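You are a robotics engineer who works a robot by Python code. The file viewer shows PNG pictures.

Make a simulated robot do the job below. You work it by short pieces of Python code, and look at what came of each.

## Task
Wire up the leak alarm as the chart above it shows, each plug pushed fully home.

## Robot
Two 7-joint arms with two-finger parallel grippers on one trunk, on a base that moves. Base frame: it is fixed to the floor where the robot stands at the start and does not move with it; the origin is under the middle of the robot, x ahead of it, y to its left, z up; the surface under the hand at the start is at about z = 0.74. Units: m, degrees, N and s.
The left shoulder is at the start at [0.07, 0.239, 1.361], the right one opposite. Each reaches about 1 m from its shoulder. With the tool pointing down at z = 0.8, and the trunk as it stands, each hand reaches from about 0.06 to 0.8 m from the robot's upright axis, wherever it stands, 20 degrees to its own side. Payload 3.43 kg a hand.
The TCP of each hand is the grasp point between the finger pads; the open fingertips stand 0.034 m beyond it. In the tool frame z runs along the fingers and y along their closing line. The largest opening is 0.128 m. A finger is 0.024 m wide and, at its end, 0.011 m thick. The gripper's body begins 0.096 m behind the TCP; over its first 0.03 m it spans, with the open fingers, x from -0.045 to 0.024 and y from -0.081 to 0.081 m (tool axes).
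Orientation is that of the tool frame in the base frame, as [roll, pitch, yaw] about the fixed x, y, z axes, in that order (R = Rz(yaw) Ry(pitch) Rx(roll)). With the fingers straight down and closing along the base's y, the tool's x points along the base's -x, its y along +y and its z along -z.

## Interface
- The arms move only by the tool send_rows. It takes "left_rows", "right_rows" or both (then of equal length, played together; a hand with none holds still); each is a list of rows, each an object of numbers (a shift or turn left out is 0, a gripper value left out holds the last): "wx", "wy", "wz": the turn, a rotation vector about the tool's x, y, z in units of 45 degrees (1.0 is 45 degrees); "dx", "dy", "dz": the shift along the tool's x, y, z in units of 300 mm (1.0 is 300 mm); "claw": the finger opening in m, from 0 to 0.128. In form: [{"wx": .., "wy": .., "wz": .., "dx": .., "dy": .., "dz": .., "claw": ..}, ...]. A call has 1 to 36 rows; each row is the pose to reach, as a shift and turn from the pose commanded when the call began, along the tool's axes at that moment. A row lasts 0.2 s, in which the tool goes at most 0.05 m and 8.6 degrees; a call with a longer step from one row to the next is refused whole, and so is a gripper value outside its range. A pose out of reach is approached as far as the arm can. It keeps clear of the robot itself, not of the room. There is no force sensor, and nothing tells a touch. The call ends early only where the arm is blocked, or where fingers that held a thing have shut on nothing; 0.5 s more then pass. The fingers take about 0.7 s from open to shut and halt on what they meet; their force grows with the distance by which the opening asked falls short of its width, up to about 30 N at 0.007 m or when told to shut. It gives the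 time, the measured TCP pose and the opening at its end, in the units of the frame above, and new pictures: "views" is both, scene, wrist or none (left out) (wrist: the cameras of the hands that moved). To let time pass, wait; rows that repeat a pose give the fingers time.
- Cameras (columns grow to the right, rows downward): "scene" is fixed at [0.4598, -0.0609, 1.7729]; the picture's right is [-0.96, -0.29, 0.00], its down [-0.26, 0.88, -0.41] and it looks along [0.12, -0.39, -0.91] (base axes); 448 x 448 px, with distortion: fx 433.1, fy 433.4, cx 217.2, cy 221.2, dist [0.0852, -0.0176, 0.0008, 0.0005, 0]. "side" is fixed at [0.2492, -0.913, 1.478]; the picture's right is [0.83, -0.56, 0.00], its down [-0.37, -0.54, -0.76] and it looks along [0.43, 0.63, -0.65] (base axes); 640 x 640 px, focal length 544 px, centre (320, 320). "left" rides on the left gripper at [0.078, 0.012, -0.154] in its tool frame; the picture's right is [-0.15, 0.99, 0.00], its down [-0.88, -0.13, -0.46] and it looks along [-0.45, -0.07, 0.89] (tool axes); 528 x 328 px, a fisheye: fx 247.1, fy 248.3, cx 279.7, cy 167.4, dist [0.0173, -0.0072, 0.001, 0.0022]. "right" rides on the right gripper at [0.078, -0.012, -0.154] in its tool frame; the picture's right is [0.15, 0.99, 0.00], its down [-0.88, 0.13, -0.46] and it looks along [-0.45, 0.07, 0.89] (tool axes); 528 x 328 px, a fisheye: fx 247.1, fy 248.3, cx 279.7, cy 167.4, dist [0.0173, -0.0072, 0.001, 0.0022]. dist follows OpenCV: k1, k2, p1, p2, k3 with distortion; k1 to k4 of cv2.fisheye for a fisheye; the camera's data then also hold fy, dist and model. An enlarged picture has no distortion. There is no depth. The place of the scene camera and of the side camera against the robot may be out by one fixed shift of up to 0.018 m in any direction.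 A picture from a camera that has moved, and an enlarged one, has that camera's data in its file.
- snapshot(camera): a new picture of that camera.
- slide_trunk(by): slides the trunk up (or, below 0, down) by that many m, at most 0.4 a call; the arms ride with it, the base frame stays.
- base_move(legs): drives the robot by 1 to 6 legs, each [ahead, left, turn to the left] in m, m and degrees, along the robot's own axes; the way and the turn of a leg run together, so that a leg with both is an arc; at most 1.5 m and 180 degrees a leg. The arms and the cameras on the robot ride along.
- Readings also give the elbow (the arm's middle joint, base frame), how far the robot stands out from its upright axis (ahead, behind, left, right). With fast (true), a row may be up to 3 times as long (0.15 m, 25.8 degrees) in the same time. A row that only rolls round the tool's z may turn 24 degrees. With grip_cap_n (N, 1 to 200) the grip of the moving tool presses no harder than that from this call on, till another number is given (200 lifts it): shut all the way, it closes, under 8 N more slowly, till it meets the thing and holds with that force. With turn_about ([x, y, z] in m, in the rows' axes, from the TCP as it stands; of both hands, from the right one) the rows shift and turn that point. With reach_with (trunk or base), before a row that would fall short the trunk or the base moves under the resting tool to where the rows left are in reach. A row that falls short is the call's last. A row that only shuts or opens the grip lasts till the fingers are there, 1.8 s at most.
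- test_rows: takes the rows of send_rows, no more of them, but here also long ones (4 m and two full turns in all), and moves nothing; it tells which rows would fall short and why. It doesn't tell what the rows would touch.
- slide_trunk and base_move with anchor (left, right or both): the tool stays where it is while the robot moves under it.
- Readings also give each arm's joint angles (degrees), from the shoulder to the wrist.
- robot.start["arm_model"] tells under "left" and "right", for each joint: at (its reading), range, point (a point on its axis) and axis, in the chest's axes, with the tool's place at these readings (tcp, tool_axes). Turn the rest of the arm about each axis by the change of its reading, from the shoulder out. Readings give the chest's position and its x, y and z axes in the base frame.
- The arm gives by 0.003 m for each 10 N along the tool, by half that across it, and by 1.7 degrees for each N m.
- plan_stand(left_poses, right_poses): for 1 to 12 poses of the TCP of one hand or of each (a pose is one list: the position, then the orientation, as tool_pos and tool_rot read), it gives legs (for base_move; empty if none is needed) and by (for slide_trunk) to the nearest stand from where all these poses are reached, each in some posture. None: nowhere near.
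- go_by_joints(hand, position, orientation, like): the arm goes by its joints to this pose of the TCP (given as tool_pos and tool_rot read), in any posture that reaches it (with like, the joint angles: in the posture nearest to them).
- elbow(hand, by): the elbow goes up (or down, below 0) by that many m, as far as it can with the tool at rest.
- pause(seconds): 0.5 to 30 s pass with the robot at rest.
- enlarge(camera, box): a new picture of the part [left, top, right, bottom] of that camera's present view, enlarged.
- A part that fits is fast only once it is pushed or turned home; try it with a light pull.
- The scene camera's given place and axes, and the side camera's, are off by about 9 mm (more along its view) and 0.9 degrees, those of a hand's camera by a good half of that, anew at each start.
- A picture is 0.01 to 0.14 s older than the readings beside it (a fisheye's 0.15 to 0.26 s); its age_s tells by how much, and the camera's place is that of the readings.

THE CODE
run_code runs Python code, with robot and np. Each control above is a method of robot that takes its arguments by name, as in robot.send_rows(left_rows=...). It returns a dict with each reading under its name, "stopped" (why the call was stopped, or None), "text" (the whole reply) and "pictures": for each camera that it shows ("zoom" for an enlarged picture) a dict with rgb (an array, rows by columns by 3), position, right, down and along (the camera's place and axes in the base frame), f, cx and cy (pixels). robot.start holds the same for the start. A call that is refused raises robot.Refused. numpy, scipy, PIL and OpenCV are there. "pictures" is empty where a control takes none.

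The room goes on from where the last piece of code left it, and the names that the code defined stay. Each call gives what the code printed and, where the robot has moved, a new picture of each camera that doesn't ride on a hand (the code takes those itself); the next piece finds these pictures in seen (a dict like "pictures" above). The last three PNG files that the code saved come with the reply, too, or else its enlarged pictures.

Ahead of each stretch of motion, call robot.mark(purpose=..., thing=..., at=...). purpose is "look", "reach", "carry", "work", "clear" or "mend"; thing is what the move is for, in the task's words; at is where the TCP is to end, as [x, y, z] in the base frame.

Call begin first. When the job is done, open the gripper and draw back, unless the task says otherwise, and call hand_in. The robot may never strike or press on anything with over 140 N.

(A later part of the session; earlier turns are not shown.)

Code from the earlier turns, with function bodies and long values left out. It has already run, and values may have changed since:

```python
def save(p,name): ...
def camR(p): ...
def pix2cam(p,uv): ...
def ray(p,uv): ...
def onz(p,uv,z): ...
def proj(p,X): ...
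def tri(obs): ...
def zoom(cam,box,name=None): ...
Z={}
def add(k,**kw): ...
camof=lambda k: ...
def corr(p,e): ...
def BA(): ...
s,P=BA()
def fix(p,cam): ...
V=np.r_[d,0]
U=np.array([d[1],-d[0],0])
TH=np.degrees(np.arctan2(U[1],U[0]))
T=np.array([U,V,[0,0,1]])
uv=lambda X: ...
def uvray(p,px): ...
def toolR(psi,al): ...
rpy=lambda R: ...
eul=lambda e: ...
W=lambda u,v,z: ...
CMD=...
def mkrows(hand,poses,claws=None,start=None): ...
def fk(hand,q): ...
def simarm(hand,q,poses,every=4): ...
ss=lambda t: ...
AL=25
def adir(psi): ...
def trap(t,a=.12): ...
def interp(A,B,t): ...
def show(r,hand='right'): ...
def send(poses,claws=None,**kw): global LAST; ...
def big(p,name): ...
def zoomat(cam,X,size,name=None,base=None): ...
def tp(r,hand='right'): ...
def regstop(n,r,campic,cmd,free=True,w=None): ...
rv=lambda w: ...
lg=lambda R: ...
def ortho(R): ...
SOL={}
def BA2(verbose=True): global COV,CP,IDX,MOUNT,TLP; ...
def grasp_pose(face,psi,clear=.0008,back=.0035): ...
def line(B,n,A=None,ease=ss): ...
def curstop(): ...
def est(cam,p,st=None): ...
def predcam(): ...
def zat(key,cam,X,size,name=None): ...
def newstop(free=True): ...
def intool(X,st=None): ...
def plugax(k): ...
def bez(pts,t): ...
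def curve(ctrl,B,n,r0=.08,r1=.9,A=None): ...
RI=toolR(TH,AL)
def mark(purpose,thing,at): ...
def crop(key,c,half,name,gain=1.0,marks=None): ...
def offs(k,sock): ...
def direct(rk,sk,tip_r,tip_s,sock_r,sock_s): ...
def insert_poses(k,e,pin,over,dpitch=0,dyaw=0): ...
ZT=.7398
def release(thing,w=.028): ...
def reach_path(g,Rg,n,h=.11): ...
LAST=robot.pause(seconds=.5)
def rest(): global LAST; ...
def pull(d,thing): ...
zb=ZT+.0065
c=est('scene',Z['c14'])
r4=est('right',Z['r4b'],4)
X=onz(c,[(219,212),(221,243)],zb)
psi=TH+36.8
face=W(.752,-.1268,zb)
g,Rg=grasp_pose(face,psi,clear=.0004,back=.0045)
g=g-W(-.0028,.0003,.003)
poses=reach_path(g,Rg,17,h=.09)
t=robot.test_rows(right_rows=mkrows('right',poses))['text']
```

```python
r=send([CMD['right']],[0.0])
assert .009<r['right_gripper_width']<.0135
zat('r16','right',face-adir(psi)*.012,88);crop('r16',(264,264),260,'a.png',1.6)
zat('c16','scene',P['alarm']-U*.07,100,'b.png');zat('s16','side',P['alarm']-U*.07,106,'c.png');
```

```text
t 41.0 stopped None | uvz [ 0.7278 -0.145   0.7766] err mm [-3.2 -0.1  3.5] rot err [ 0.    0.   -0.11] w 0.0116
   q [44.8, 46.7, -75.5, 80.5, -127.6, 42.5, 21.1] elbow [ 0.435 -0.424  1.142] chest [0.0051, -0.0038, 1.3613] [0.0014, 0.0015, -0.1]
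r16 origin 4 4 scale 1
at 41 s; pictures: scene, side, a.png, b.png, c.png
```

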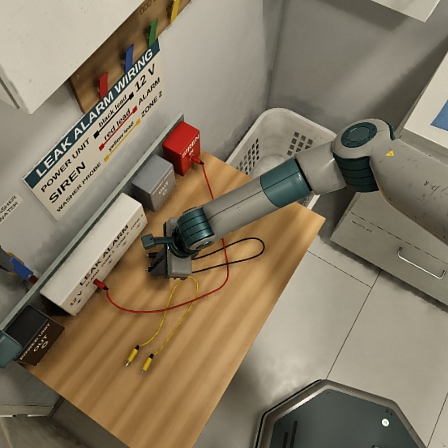

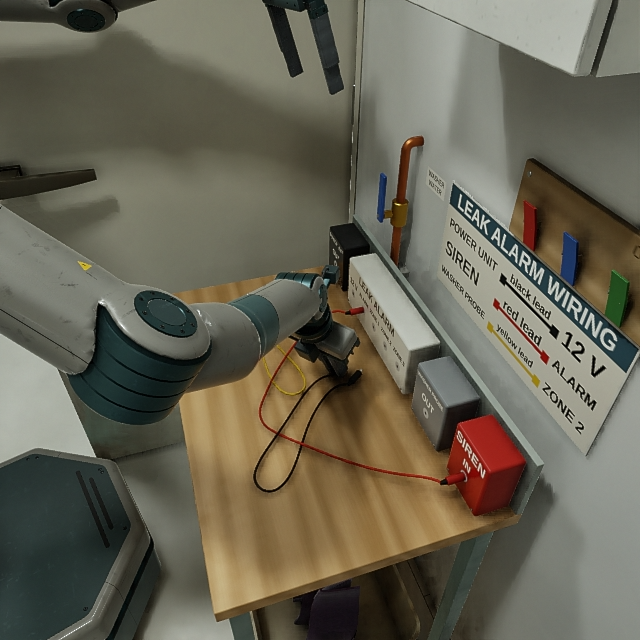

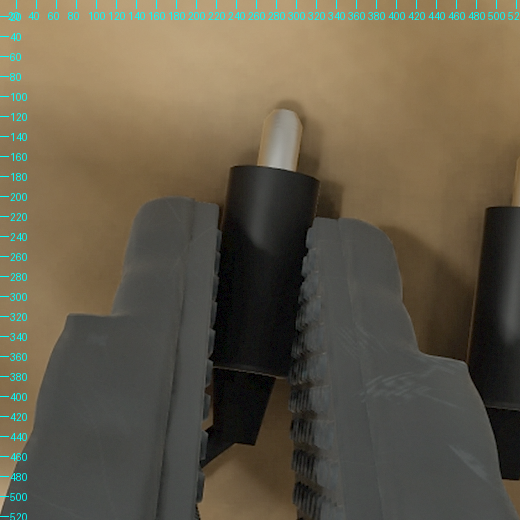

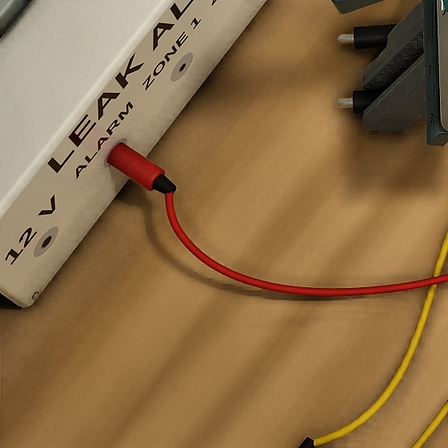

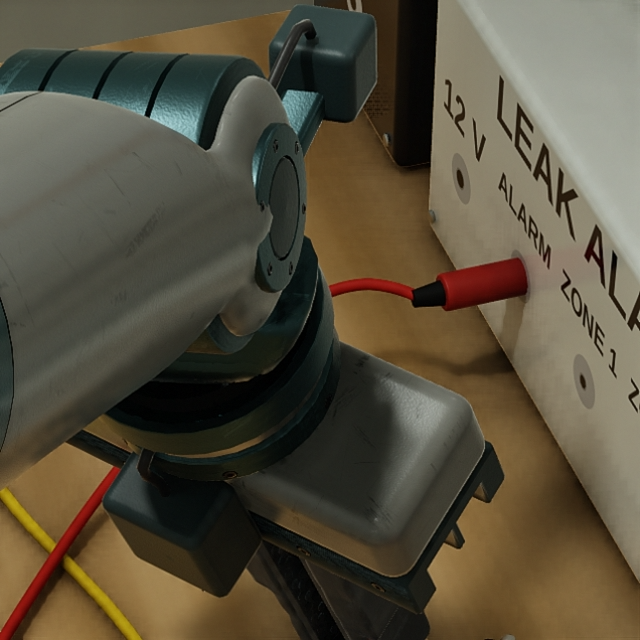

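```python
c=est('scene',Z['c16'])
print([uv(onz(c,px,z))[0].round(3) for px,z in(((170,195),.786),((178,230),.78),((215,267),.768),((300,291),.75))])
TB=toolR(0,AL).T@np.array([.0398,0,-.0297])
pre=P['v12']-U*.009-RI@TB-SOL['off'][:3]
A=CMD['right'][0]
poses=curve([A+[0,0,.14],pre-U*.05+[0,0,.10],pre-U*.035+V*.005+[0,0,.012]],(pre,RI),14)
print(uv([p for p,R in poses]).round(3))
t=robot.test_rows(right_rows=mkrows('right',poses))['text'];print(t)
assert t.startswith('every')
mark('carry','black plug to the 12 V socket',pre)
send(poses);rest();pic=newstop()
zat('r17','right',P['v12']-U*.025,88,'a.png');zat('s17','side',P['v12']-V*.02,106)
m=proj(est('side',Z['s17']),P['v12']-U*.025)[0];crop('s17',m,100,'c.png',1.6);crop('r17',(285,135),80,'b.png',1.6)
```

```text
[array([ 0.794, -0.027,  0.786]), array([ 0.781, -0.015,  0.78 ]), array([ 0.757, -0.011,  0.768]), array([ 0.716, -0.026,  0.75 ])]
max step 0.034 4.3 top 0.879
[[ 0.731 -0.145  0.782]
 [ 0.731 -0.141  0.805]
 [ 0.732 -0.128  0.837]
 [ 0.733 -0.105  0.861]
 [ 0.734 -0.079  0.875]
 [ 0.737 -0.052  0.879]
 [ 0.741 -0.027  0.877]
 [ 0.745 -0.006  0.868]
 [ 0.751  0.01   0.856]
 [ 0.759  0.02   0.842]
 [ 0.767  0.025  0.828]
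 [ 0.777  0.026  0.819]
 [ 0.783  0.025  0.815]
 [ 0.785  0.025  0.814]]
every row is in reach
t 44.2 stopped None | uvz [0.782  0.0246 0.8159] err mm [-3.1 -0.2  2.1] rot err [-0.18 -0.1   0.01] w 0.0115
   q [51.3, 21.5, -70.3, 67.1, -147.8, 67.5, 65.4] elbow [ 0.483 -0.241  1.114] chest [0.007, -0.0015, 1.3601] [0.0014, 0.0015, -0.1]
stop 11
s17 origin 129 200 scale 4
r17 origin 205 55 scale 5
at 45 s; pictures: scene, side, a.png, c.png, b.png
```

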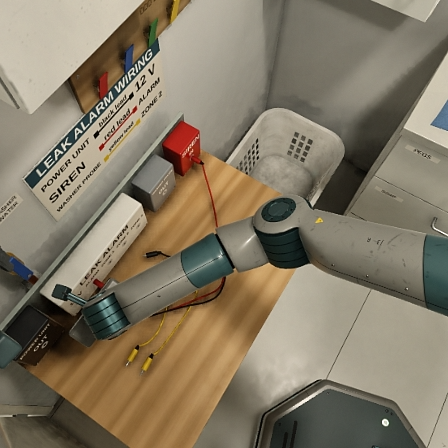

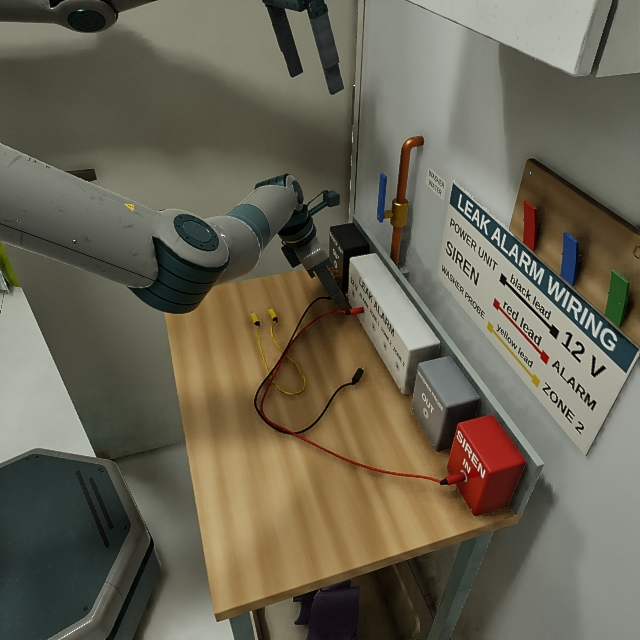

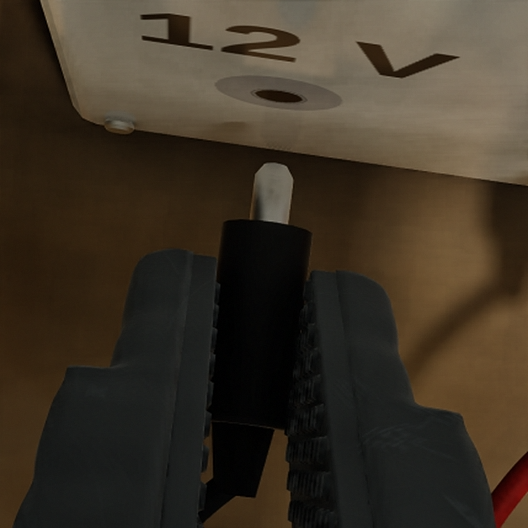

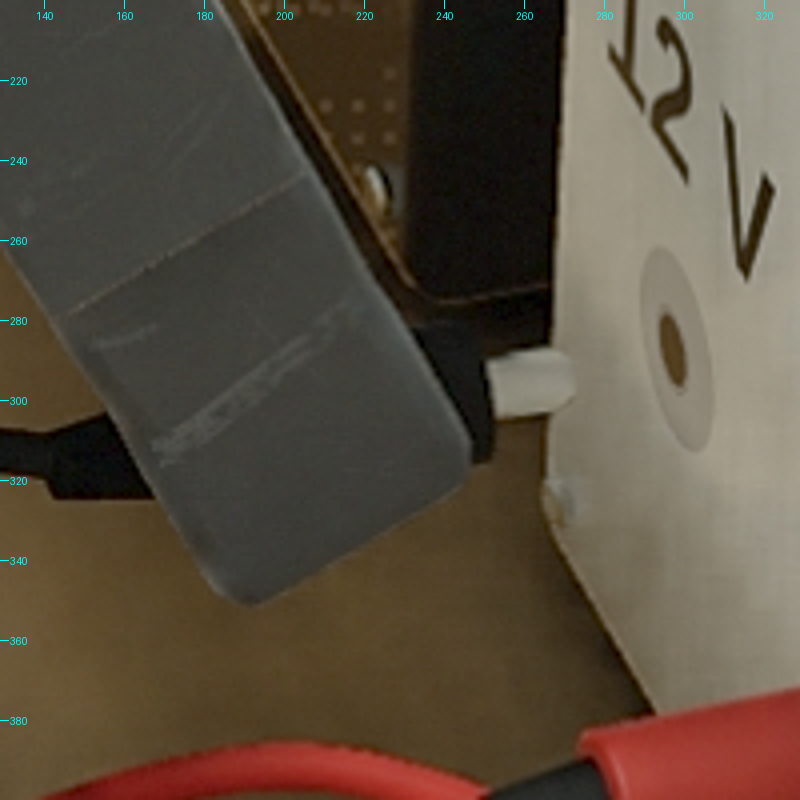

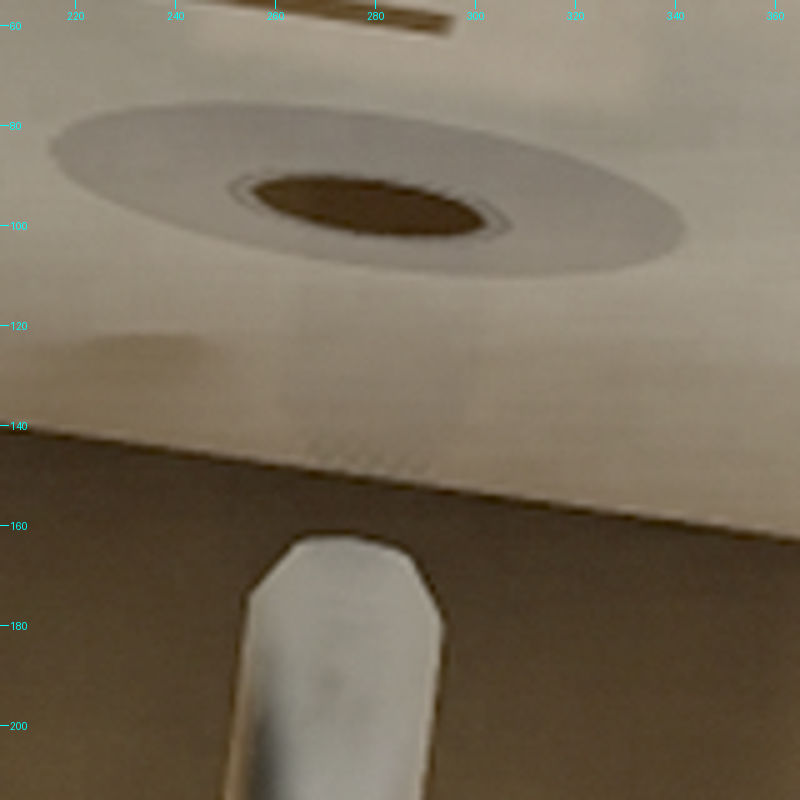

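```python
add('r17',T_3t=(275.5,165),v12=(278.7,96.2),almL=(119,126),T_3b=(237,495),padFm=(216,257),padFp=(311,270))
add('s17',T_3t=(271,294.3),v12=(297,287.5),T_3b=(143,316),powR=(223,249))
BA2();e=offs(3,'v12')
direct('r17','s17',(275.5,165),(271,294.3),(278.7,96.2),(297,287.5))
def tilt(k):
    p,R,w=TLP[curstop()];d=T@R@(P['T_%dt'%k]-P['T_%db'%k]);print('len',np.linalg.norm(d),'pitch',np.degrees(np.arctan2(d[2],d[0])),'yaw',np.degrees(np.arctan2(d[1],d[0])),'tip',toolR(0,AL)@P['T_%dt'%k]*1e3)
tilt(3)
```

```text
rms 0.4 [('c_2', 'siL', array([ 1.5, -0.7])), ('c_2', 'alarm', array([-1.2,  0.7])), ('s2', 'padFp', array([ 0.2, -1.2]))]
mount [-3.5  3.1 -2.1] [ 0.14 -0.12  0.83] off uvz [-2.5  0.4  2.7] [-0.01  0.1   0.02] pad [-0.2077  0.954 ]
 stop 2 [-2.6  0.6  4.3] [0.04 0.03 0.27] 0.0275
 stop 3 [-3.1  0.7  3.2] [ 0.03  0.17 -0.08] 0.0116
 stop 4 [-3.1  0.4  2.7] [ 0.07  0.27 -0.12] 0.0116
 stop 10 [-2.3  1.1  2.4] [-0.14  0.09  0.  ] 0.0114
 stop 11 [-2.8 -0.   2.4] [-0.1  -0.02  0.05] 0.0115
socket - tip uvz mm [9.65 0.73 0.35]
direct [9.77 0.7  0.1 ] [0.0002, 0.0002] [0.0001, 0.0001]
len 0.04722101627314999 pitch -2.334803080369135 yaw 0.16866946503277805 tip [ 39.5099  -0.0759 -29.9371]
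at 45 s; pictures: none, as the robot has not moved
```

```python
e=np.array([.0097,.00072,.00025])
poses=insert_poses(3,e,.0100,.0065,dpitch=2.2)
mark('work','push the black plug home in 12 V',poses[-1][0])
send(poses);rest();show(LAST)
zat('r18','right',P['v12']-U*.012,88,'a.png');zat('s18','side',P['v12']-V*.02,106);crop('s18',(280,290),50,'b.png',1.8);crop('r18',(278,135),80,'c.png',2.2)
```

```text
t 46.8 stopped None | uvz [0.8009 0.0255 0.8143] err mm [-9.2 -0.   1.8] rot err [-0.27  0.6  -0.04] w 0.0115
   q [52.2, 19.7, -70.2, 61.9, -148.1, 64.5, 63.7] elbow [ 0.487 -0.228  1.116] chest [0.0047, -0.0029, 1.3598] [0.0012, 0.0015, -0.1]
t 47.3 stopped None | uvz [0.801  0.0256 0.8143] err mm [-9.2  0.1  1.8] rot err [-0.27  0.6  -0.04] w 0.0115
   q [52.2, 19.7, -70.2, 61.9, -148.0, 64.6, 63.7] elbow [ 0.487 -0.228  1.116] chest [0.0047, -0.0029, 1.3597] [0.0013, 0.0015, -0.1]
s18 origin 230 240 scale 8
r18 origin 198 55 scale 5
at 47 s; pictures: scene, side, a.png, b.png, c.png
```

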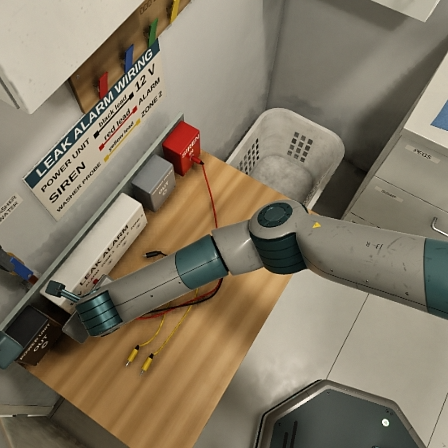

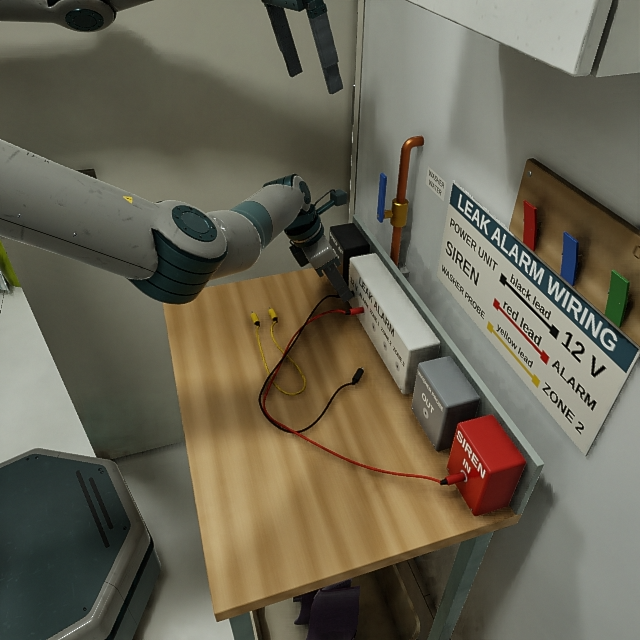

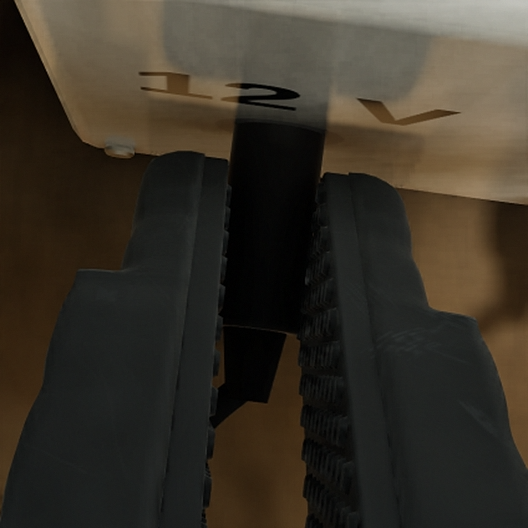

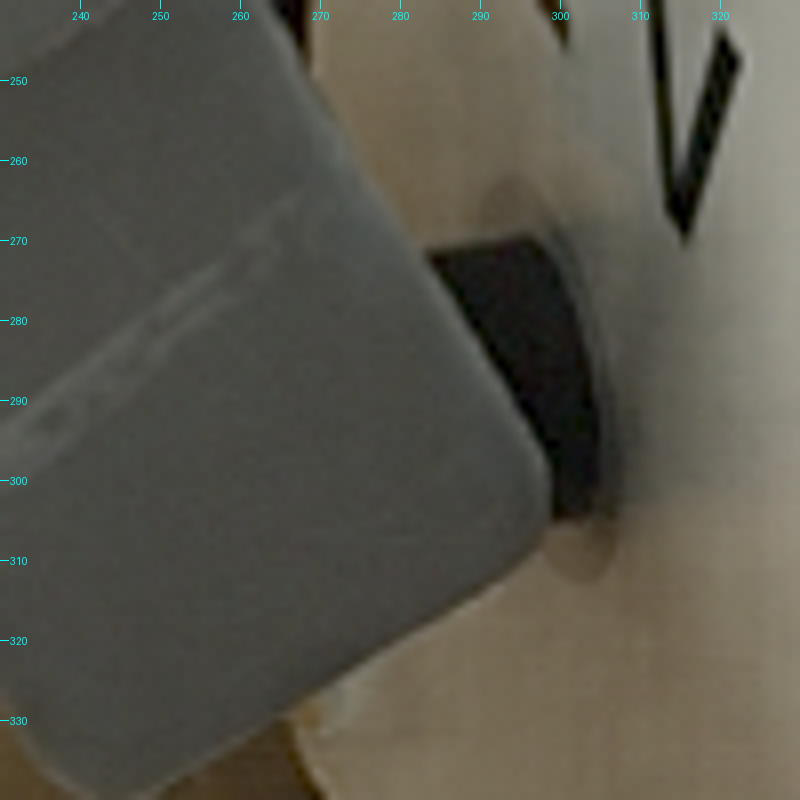

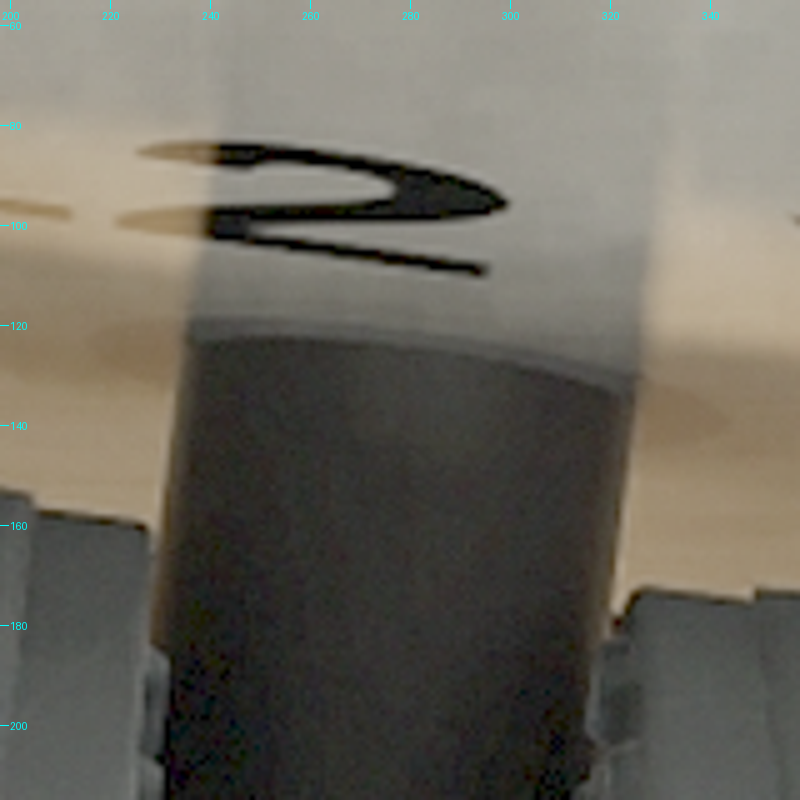

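```python
pull(.0079,'black plug in 12 V')
zat('r19','right',P['v12']-U*.02,88);crop('r19',(278,135),80,'a.png',2.2)
zat('c19','scene',P['Brt']-U*.02,76,'b.png');zat('s19','side',P['Brt']-U*.02,106,'c.png');
```

```text
t 48.0 stopped None | uvz [0.8023 0.0247 0.8147] err mm [ 0.1 -0.9  2.2] rot err [ 0.   -0.2   0.09] w 0.0115
   q [51.7, 20.4, -70.3, 63.8, -149.5, 64.7, 65.1] elbow [ 0.485 -0.232  1.11 ] chest [0.0081, -0.001, 1.3595] [0.0018, 0.0014, -0.1]
t 48.5 stopped None | uvz [0.8022 0.0245 0.8147] err mm [-0.  -1.   2.2] rot err [ 0.09 -0.2   0.24] w 0.0115
   q [51.7, 20.4, -70.3, 63.8, -149.6, 64.6, 65.1] elbow [ 0.484 -0.233  1.114] chest [0.0079, -0.001, 1.3595] [0.0015, 0.0015, -0.1]
r19 origin 198 55 scale 5
at 48 s; pictures: scene, side, a.png, b.png, c.png
```

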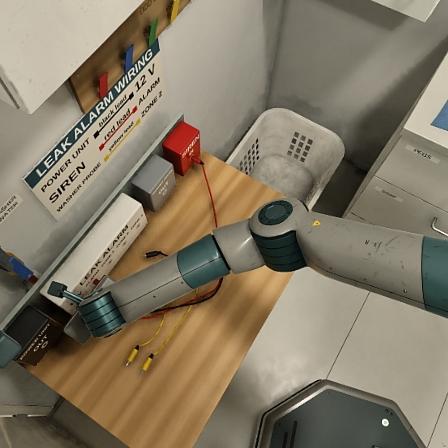

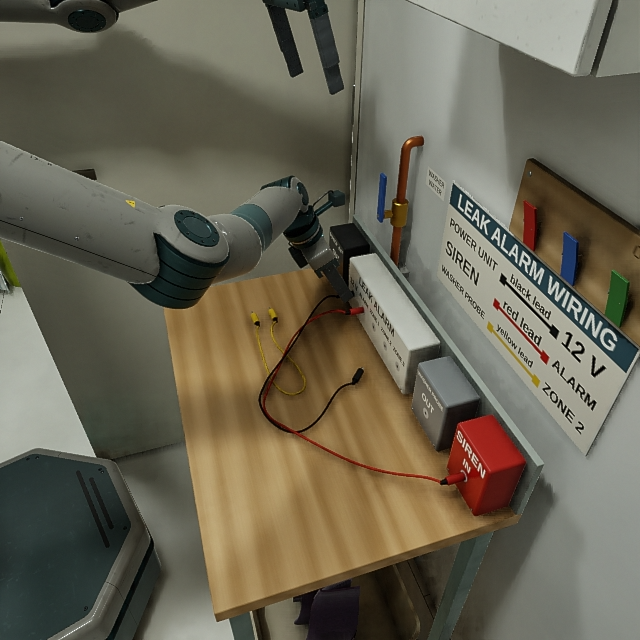

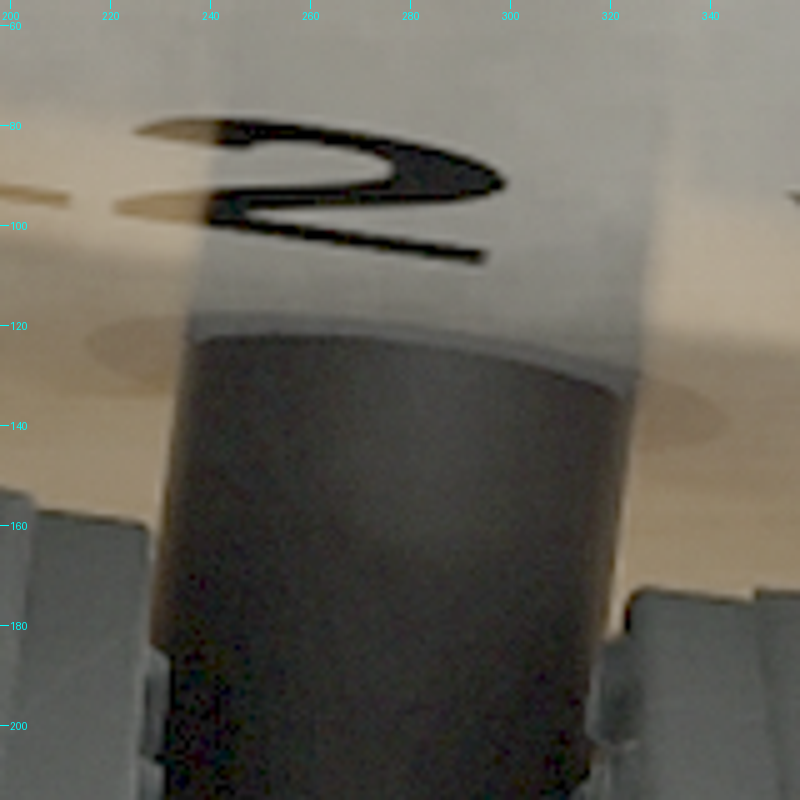

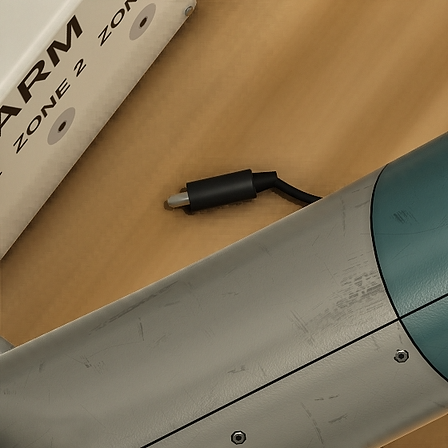

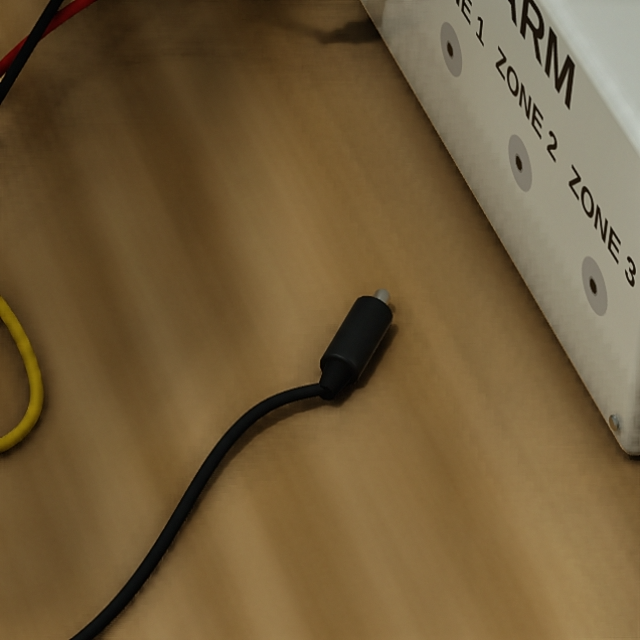

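```python
def plugpose(key,px):
    X=uv(onz(est(camof(key),Z[key]),px,zb));d=X[0]-X[-1];a=np.degrees(np.arctan2(d[1],d[0]));print(key,X[:,:2].round(4).tolist(),a.round(1),np.linalg.norm(np.diff(X,axis=0),axis=1));return X,a
X,a=plugpose('c19',[(166,203),(189,198),(253,184),(276,179)]);X2,a2=plugpose('s19',[(382.5,293),(330,391)])
psi=TH+(a+a2)/2;face=T.T@X[1]-W(.0007,.0007,0)
g,Rg=grasp_pose(face,psi,clear=.0004,back=.0043);g=g-W(-.003,.0003,.003)
A=CMD['right'][0]
poses=curve([A+[0,0,.11]-U*.025,g+[0,0,.17]+V*.03,g+[0,0,.05]],(g,Rg),16,r0=.12,r1=.85);print(uv([p for p,R in poses]).round(3))
t=robot.test_rows(right_rows=mkrows('right',poses))['text'];print(t)
assert t.startswith('every') and abs(a-a2)<3
release('black plug in 12 V')
mark('reach','second plug of the black lead',g)
send(poses);rest()
zat('r20','right',face-adir(psi)*.012,88);crop('r20',(264,264),260,'a.png',1.6);zat('s20b','side',P['v12']-V*.02,106,'c.png');
```

```text
c19 [[0.7875, -0.1464], [0.7806, -0.1535], [0.7612, -0.1733], [0.7542, -0.1805]] 45.6 [0.0099 0.0277 0.01  ]
s19 [[0.7862, -0.1466], [0.7556, -0.1805]] 48.0 [0.0457]
max step 0.028 5.3 top 0.896
[[ 0.801  0.025  0.818]
 [ 0.798  0.023  0.833]
 [ 0.792  0.015  0.854]
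 [ 0.786 -0.003  0.875]
 [ 0.78  -0.026  0.889]
 [ 0.776 -0.051  0.896]
 [ 0.772 -0.077  0.896]
 [ 0.769 -0.102  0.889]
 [ 0.766 -0.124  0.877]
 [ 0.765 -0.143  0.861]
 [ 0.764 -0.157  0.841]
 [ 0.763 -0.167  0.82 ]
 [ 0.763 -0.173  0.799]
 [ 0.763 -0.176  0.784]
 [ 0.763 -0.176  0.776]
 [ 0.763 -0.176  0.773]]
every row is in reach
t 49.9 stopped None | uvz [0.8    0.0259 0.8127] err mm [-2.3  0.3  0.2] rot err [ 0.   -0.2   0.09] w 0.0276
   q [51.7, 20.4, -70.3, 63.9, -149.5, 64.7, 65.1] elbow [ 0.484 -0.233  1.114] chest [0.0068, -0.0024, 1.3594] [0.0014, 0.0015, -0.1]
t 53.7 stopped None | uvz [ 0.7608 -0.1757  0.776 ] err mm [-1.8  0.3  2.9] rot err [-0.13  0.   -0.07] w 0.0277
   q [47.2, 46.7, -75.4, 70.4, -109.0, 39.3, -7.4] elbow [ 0.442 -0.42   1.152] chest [0.0067, -0.0031, 1.3607] [0.0014, 0.0015, -0.1]
r20 origin 4 4 scale 1
at 54 s; pictures: scene, side, a.png, c.png
```

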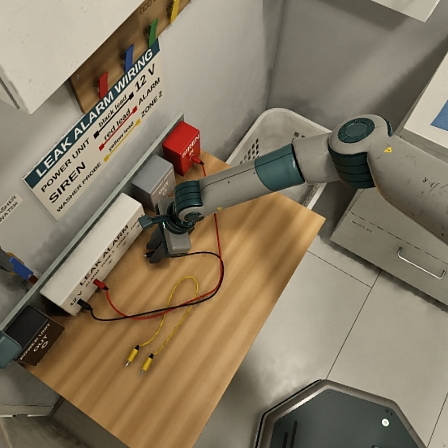

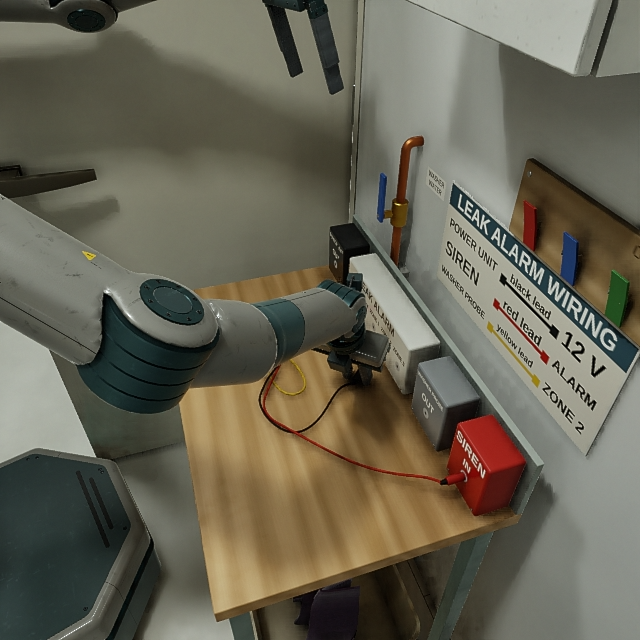

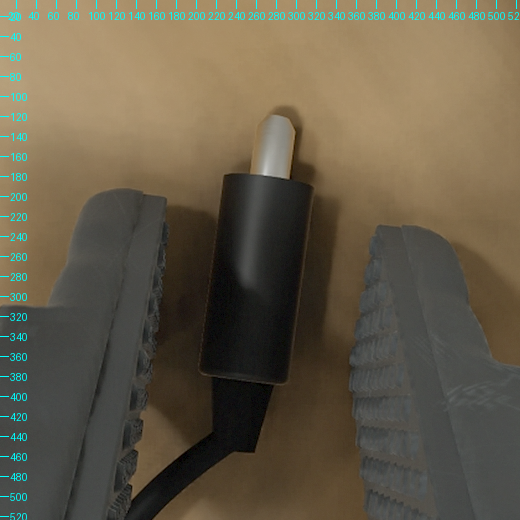

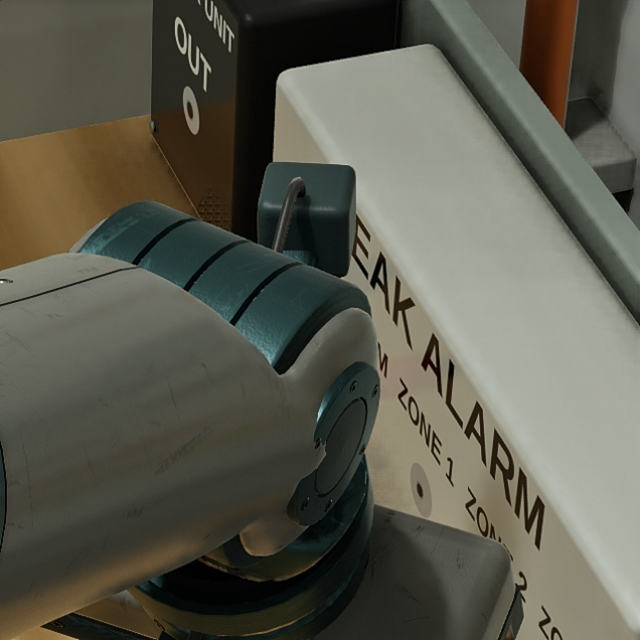

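```python
RI2=toolR(TH,AL+2)
pre=P['pow']-U*.009-RI2@P['T_3t']-W(-.003,-.0003,.0022)
A=CMD['right'][0]
poses=curve([A+[0,0,.14]-U*.02,pre-U*.11+[0,0,.09]-V*.02,pre-U*.045+[0,0,.005]],(pre,RI2),20)
print(uv([p for p,R in poses]).round(3))
t=robot.test_rows(right_rows=mkrows('right',poses+[(pre+U*.03,RI2)]))['text'];print(t)
assert t.startswith('every')
r=send([CMD['right']],[0.0])
assert .009<r['right_gripper_width']<.0135
mark('carry','black plug to the power unit socket',pre)
send(poses);rest();pic=newstop()
zat('r21','right',P['pow']-U*.025,88,'a.png');zat('s21','side',P['pow']-V*.04,106)
m=proj(est('side',Z['s21']),P['pow']-U*.025)[0];crop('s21',m,100,'c.png',1.6);crop('r21',(285,135),80,'b.png',1.6)
```

```text
max step 0.034 3.8 top 0.874
[[ 0.762 -0.176  0.777]
 [ 0.76  -0.174  0.79 ]
 [ 0.756 -0.168  0.808]
 [ 0.75  -0.153  0.83 ]
 [ 0.742 -0.128  0.848]
 [ 0.735 -0.098  0.862]
 [ 0.729 -0.065  0.87 ]
 [ 0.724 -0.031  0.874]
 [ 0.721  0.002  0.874]
 [ 0.721  0.033  0.87 ]
 [ 0.723  0.061  0.865]
 [ 0.727  0.084  0.857]
 [ 0.733  0.104  0.848]
 [ 0.741  0.118  0.838]
 [ 0.751  0.129  0.829]
 [ 0.762  0.135  0.822]
 [ 0.773  0.138  0.816]
 [ 0.78   0.138  0.814]
 [ 0.784  0.139  0.813]
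 [ 0.786  0.139  0.813]]
every row is in reach
t 54.7 stopped None | uvz [ 0.7609 -0.1766  0.7767] err mm [-1.7 -0.6  3.6] rot err [0.06 0.07 0.02] w 0.0116
   q [47.1, 46.7, -75.4, 70.3, -108.7, 39.3, -7.8] elbow [ 0.444 -0.424  1.151] chest [0.0062, -0.003, 1.3608] [0.0014, 0.0015, -0.1]
t 59.1 stopped None | uvz [0.7828 0.1383 0.8152] err mm [-2.7 -0.4  2.4] rot err [0.09 0.1  0.14] w 0.0116
   q [57.1, 7.2, -78.6, 50.9, -146.5, 63.2, 70.5] elbow [ 0.489 -0.127  1.135] chest [0.007, -0.0013, 1.3601] [0.0014, 0.0015, -0.1]
stop 12
s21 origin 117 173 scale 4
r21 origin 205 55 scale 5
at 60 s; pictures: scene, side, a.png, c.png, b.png
```

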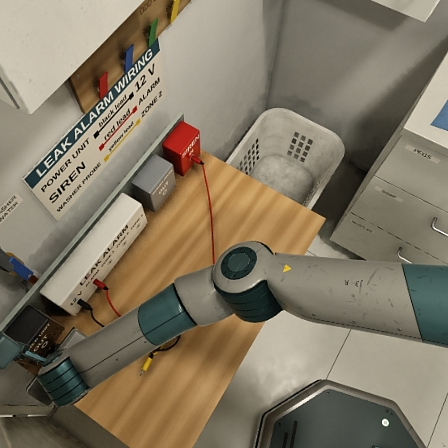

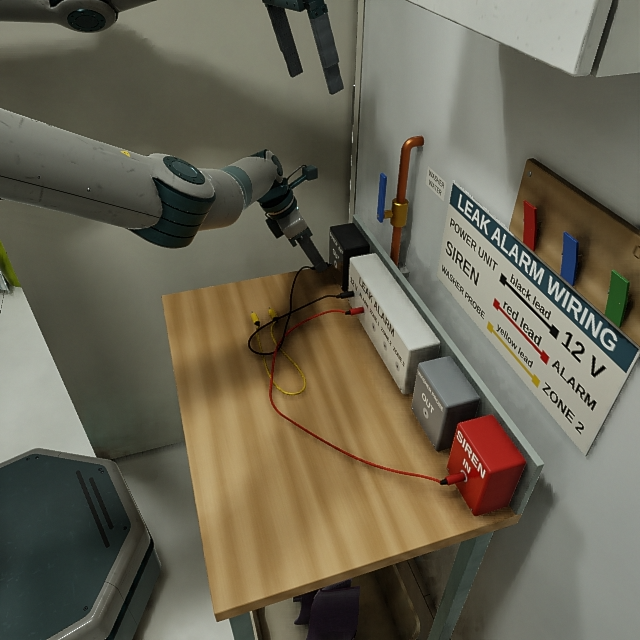

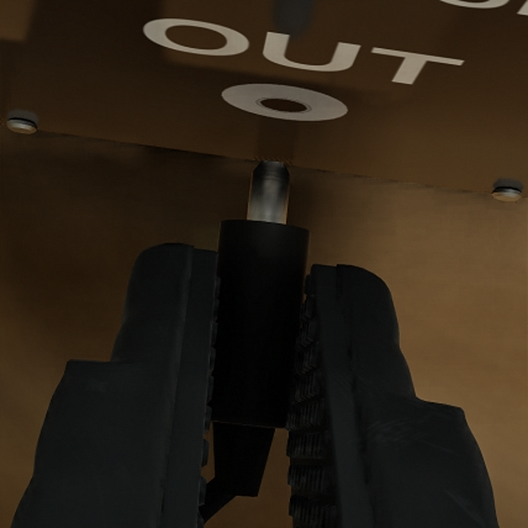

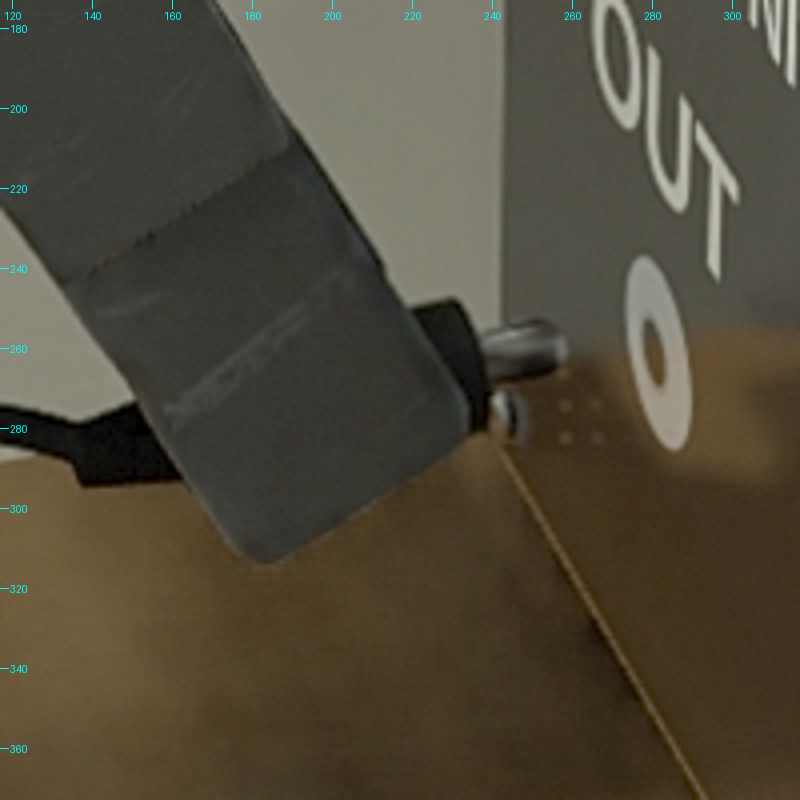

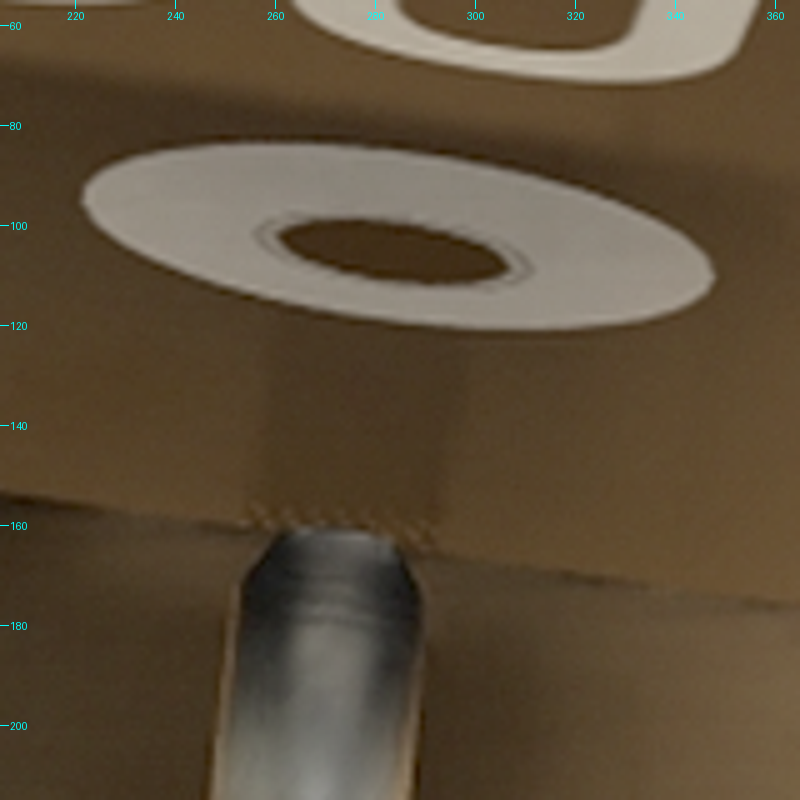

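```python
add('r21',T_4t=(272.5,163),pow=(284,105.3),powL=(22,124),powR=(507,193),T_4b=(237,494),padFm=(217,251),padFp=(311,264))
add('s21',T_4t=(257,259.5),pow=(280.5,261.3),T_4b=(138,286),powL=(243,277))
BA2();e=offs(4,'pow')
direct('r21','s21',(272.5,163),(257,259.5),(284,105.3),(280.5,261.3))
tilt(4)
```

```text
rms 0.39 [('c_2', 'siL', array([ 1.5, -0.7])), ('r4a', 'powL', array([0.1, 1.3])), ('c_2', 'alarm', array([-1.2,  0.7]))]
mount [-3.5  3.2 -2.1] [ 0.15 -0.13  0.81] off uvz [-2.6  0.3  2.7] [0.01 0.08 0.04] pad [-0.2142  0.935 ]
 stop 3 [-3.2  0.6  3.2] [ 0.04  0.17 -0.08] 0.0116
 stop 4 [-3.3  0.4  2.7] [ 0.07  0.27 -0.1 ] 0.0116
 stop 10 [-2.4  1.1  2.4] [-0.13  0.08  0.01] 0.0115
 stop 11 [-3.  -0.   2.4] [-0.1  -0.03  0.06] 0.0115
 stop 12 [-2.4  0.   2.9] [ 0.1  -0.03  0.11] 0.0115
socket - tip uvz mm [ 8.99 -0.76 -2.45]
direct [ 8.95 -0.74 -2.24] [0.0001, 0.0001] [0.0, 0.0]
len 0.04689158203115913 pitch 1.7297560440543365 yaw 0.872649026396366 tip [ 38.5581   0.3805 -28.2807]
at 60 s; pictures: none, as the robot has not moved
```

```python
e=np.array([.0090,-.00075,-.00235])
poses=insert_poses(4,e,.0100,.0065,dpitch=-1.3,dyaw=-.6)
mark('work','push the black plug home in the power unit',poses[-1][0])
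send(poses);rest();show(LAST)
zat('r22','right',P['pow']-U*.012,88,'a.png');zat('s22','side',P['pow']-V*.04,106);crop('s22',(265,265),50,'b.png',1.8);crop('r22',(278,135),80,'c.png',2.2)
```

```text
t 61.8 stopped None | uvz [0.8038 0.1389 0.8148] err mm [-7.9  0.6  3.5] rot err [-0.17  1.1   0.01] w 0.0115
   q [58.9, 2.8, -76.9, 38.7, -141.5, 59.7, 62.9] elbow [ 0.487 -0.096  1.146] chest [0.0037, -0.0002, 1.3616] [0.0012, 0.0015, -0.1]
t 62.3 stopped None | uvz [0.8039 0.1389 0.8148] err mm [-7.8  0.6  3.5] rot err [-0.26  1.1  -0.04] w 0.0115
   q [58.9, 2.8, -76.9, 38.7, -141.5, 59.8, 62.9] elbow [ 0.488 -0.093  1.144] chest [0.0039, -0.0003, 1.3616] [0.0013, 0.0015, -0.1]
s22 origin 215 215 scale 8
r22 origin 198 55 scale 5
at 62 s; pictures: scene, side, a.png, b.png, c.png
```

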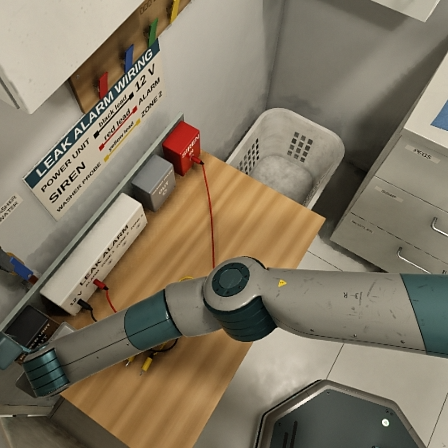

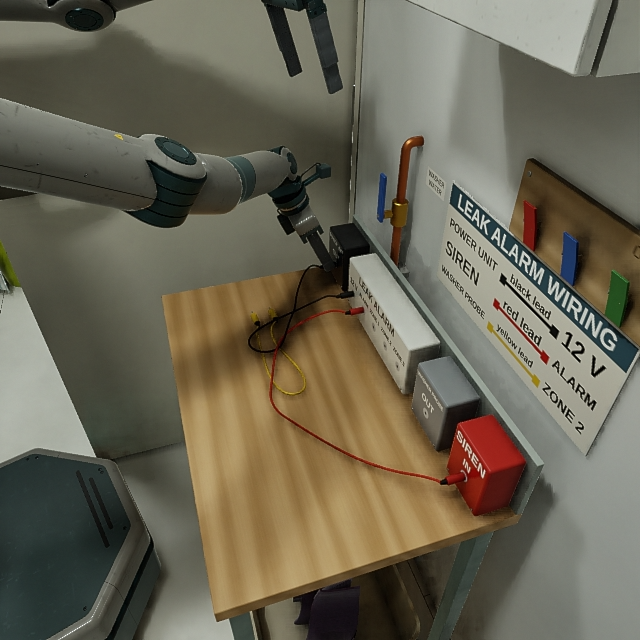

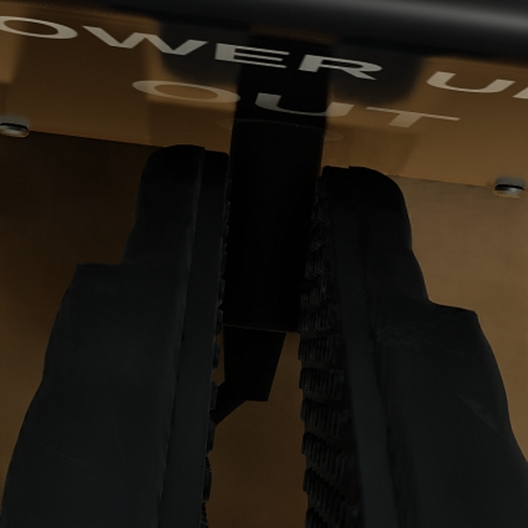

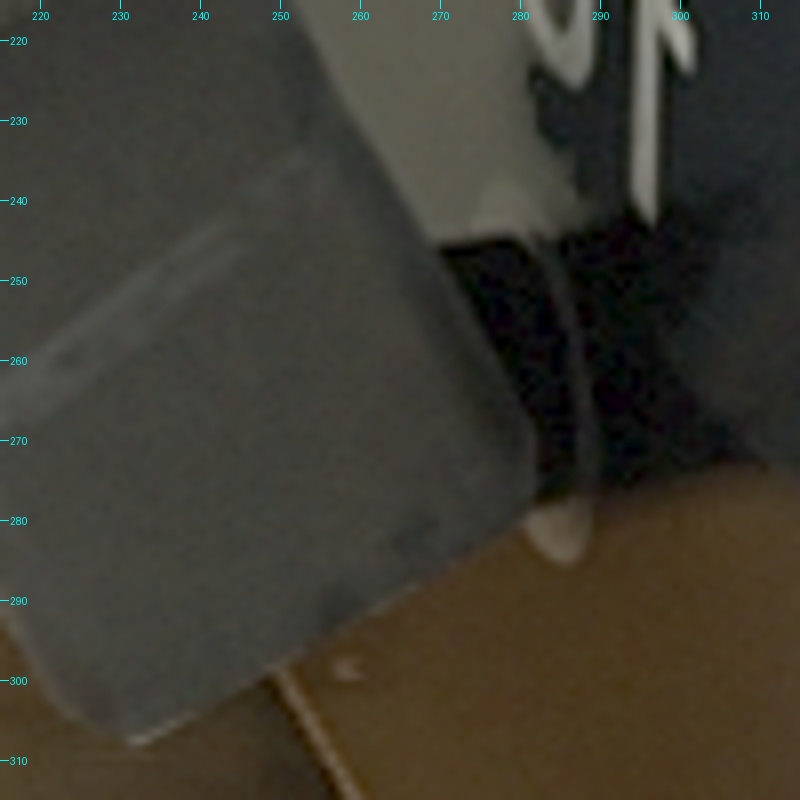

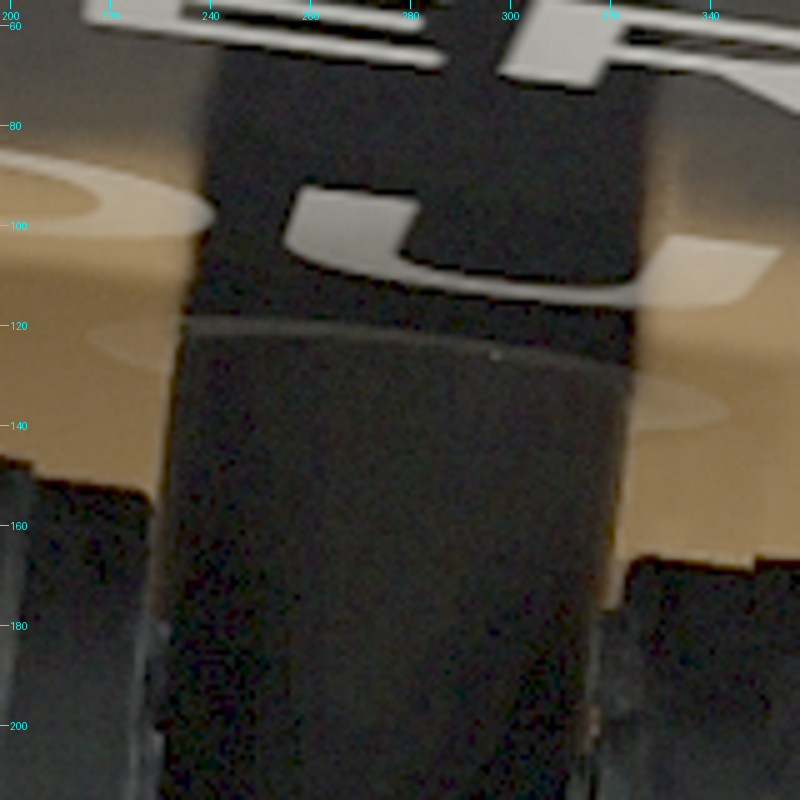

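```python
pull(.0077,'black plug in the power unit')
zat('r23','right',P['pow']-U*.02,88);crop('r23',(278,135),80,'a.png',2.2)
YM=W(.645,.03,zb)
zat('c23','scene',YM,76,'b.png');zat('s23','side',YM-V*.02,90,'c.png');
```

```text
t 63.0 stopped None | uvz [0.8033 0.1388 0.8143] err mm [-0.7  0.5  3. ] rot err [ 0.    0.3  -0.01] w 0.0115
   q [58.5, 3.9, -77.4, 41.7, -143.0, 60.3, 65.2] elbow [ 0.488 -0.105  1.142] chest [0.0064, -0.0027, 1.3613] [0.0017, 0.0015, -0.1]
t 63.5 stopped None | uvz [0.8024 0.1386 0.8135] err mm [-1.6  0.3  2.2] rot err [ 0.    0.1  -0.01] w 0.0115
   q [58.5, 3.9, -77.4, 41.7, -143.1, 60.2, 65.2] elbow [ 0.488 -0.105  1.142] chest [0.0062, -0.0026, 1.3613] [0.0015, 0.0015, -0.1]
r23 origin 198 55 scale 5
at 63 s; pictures: scene, side, a.png, b.png, c.png
```

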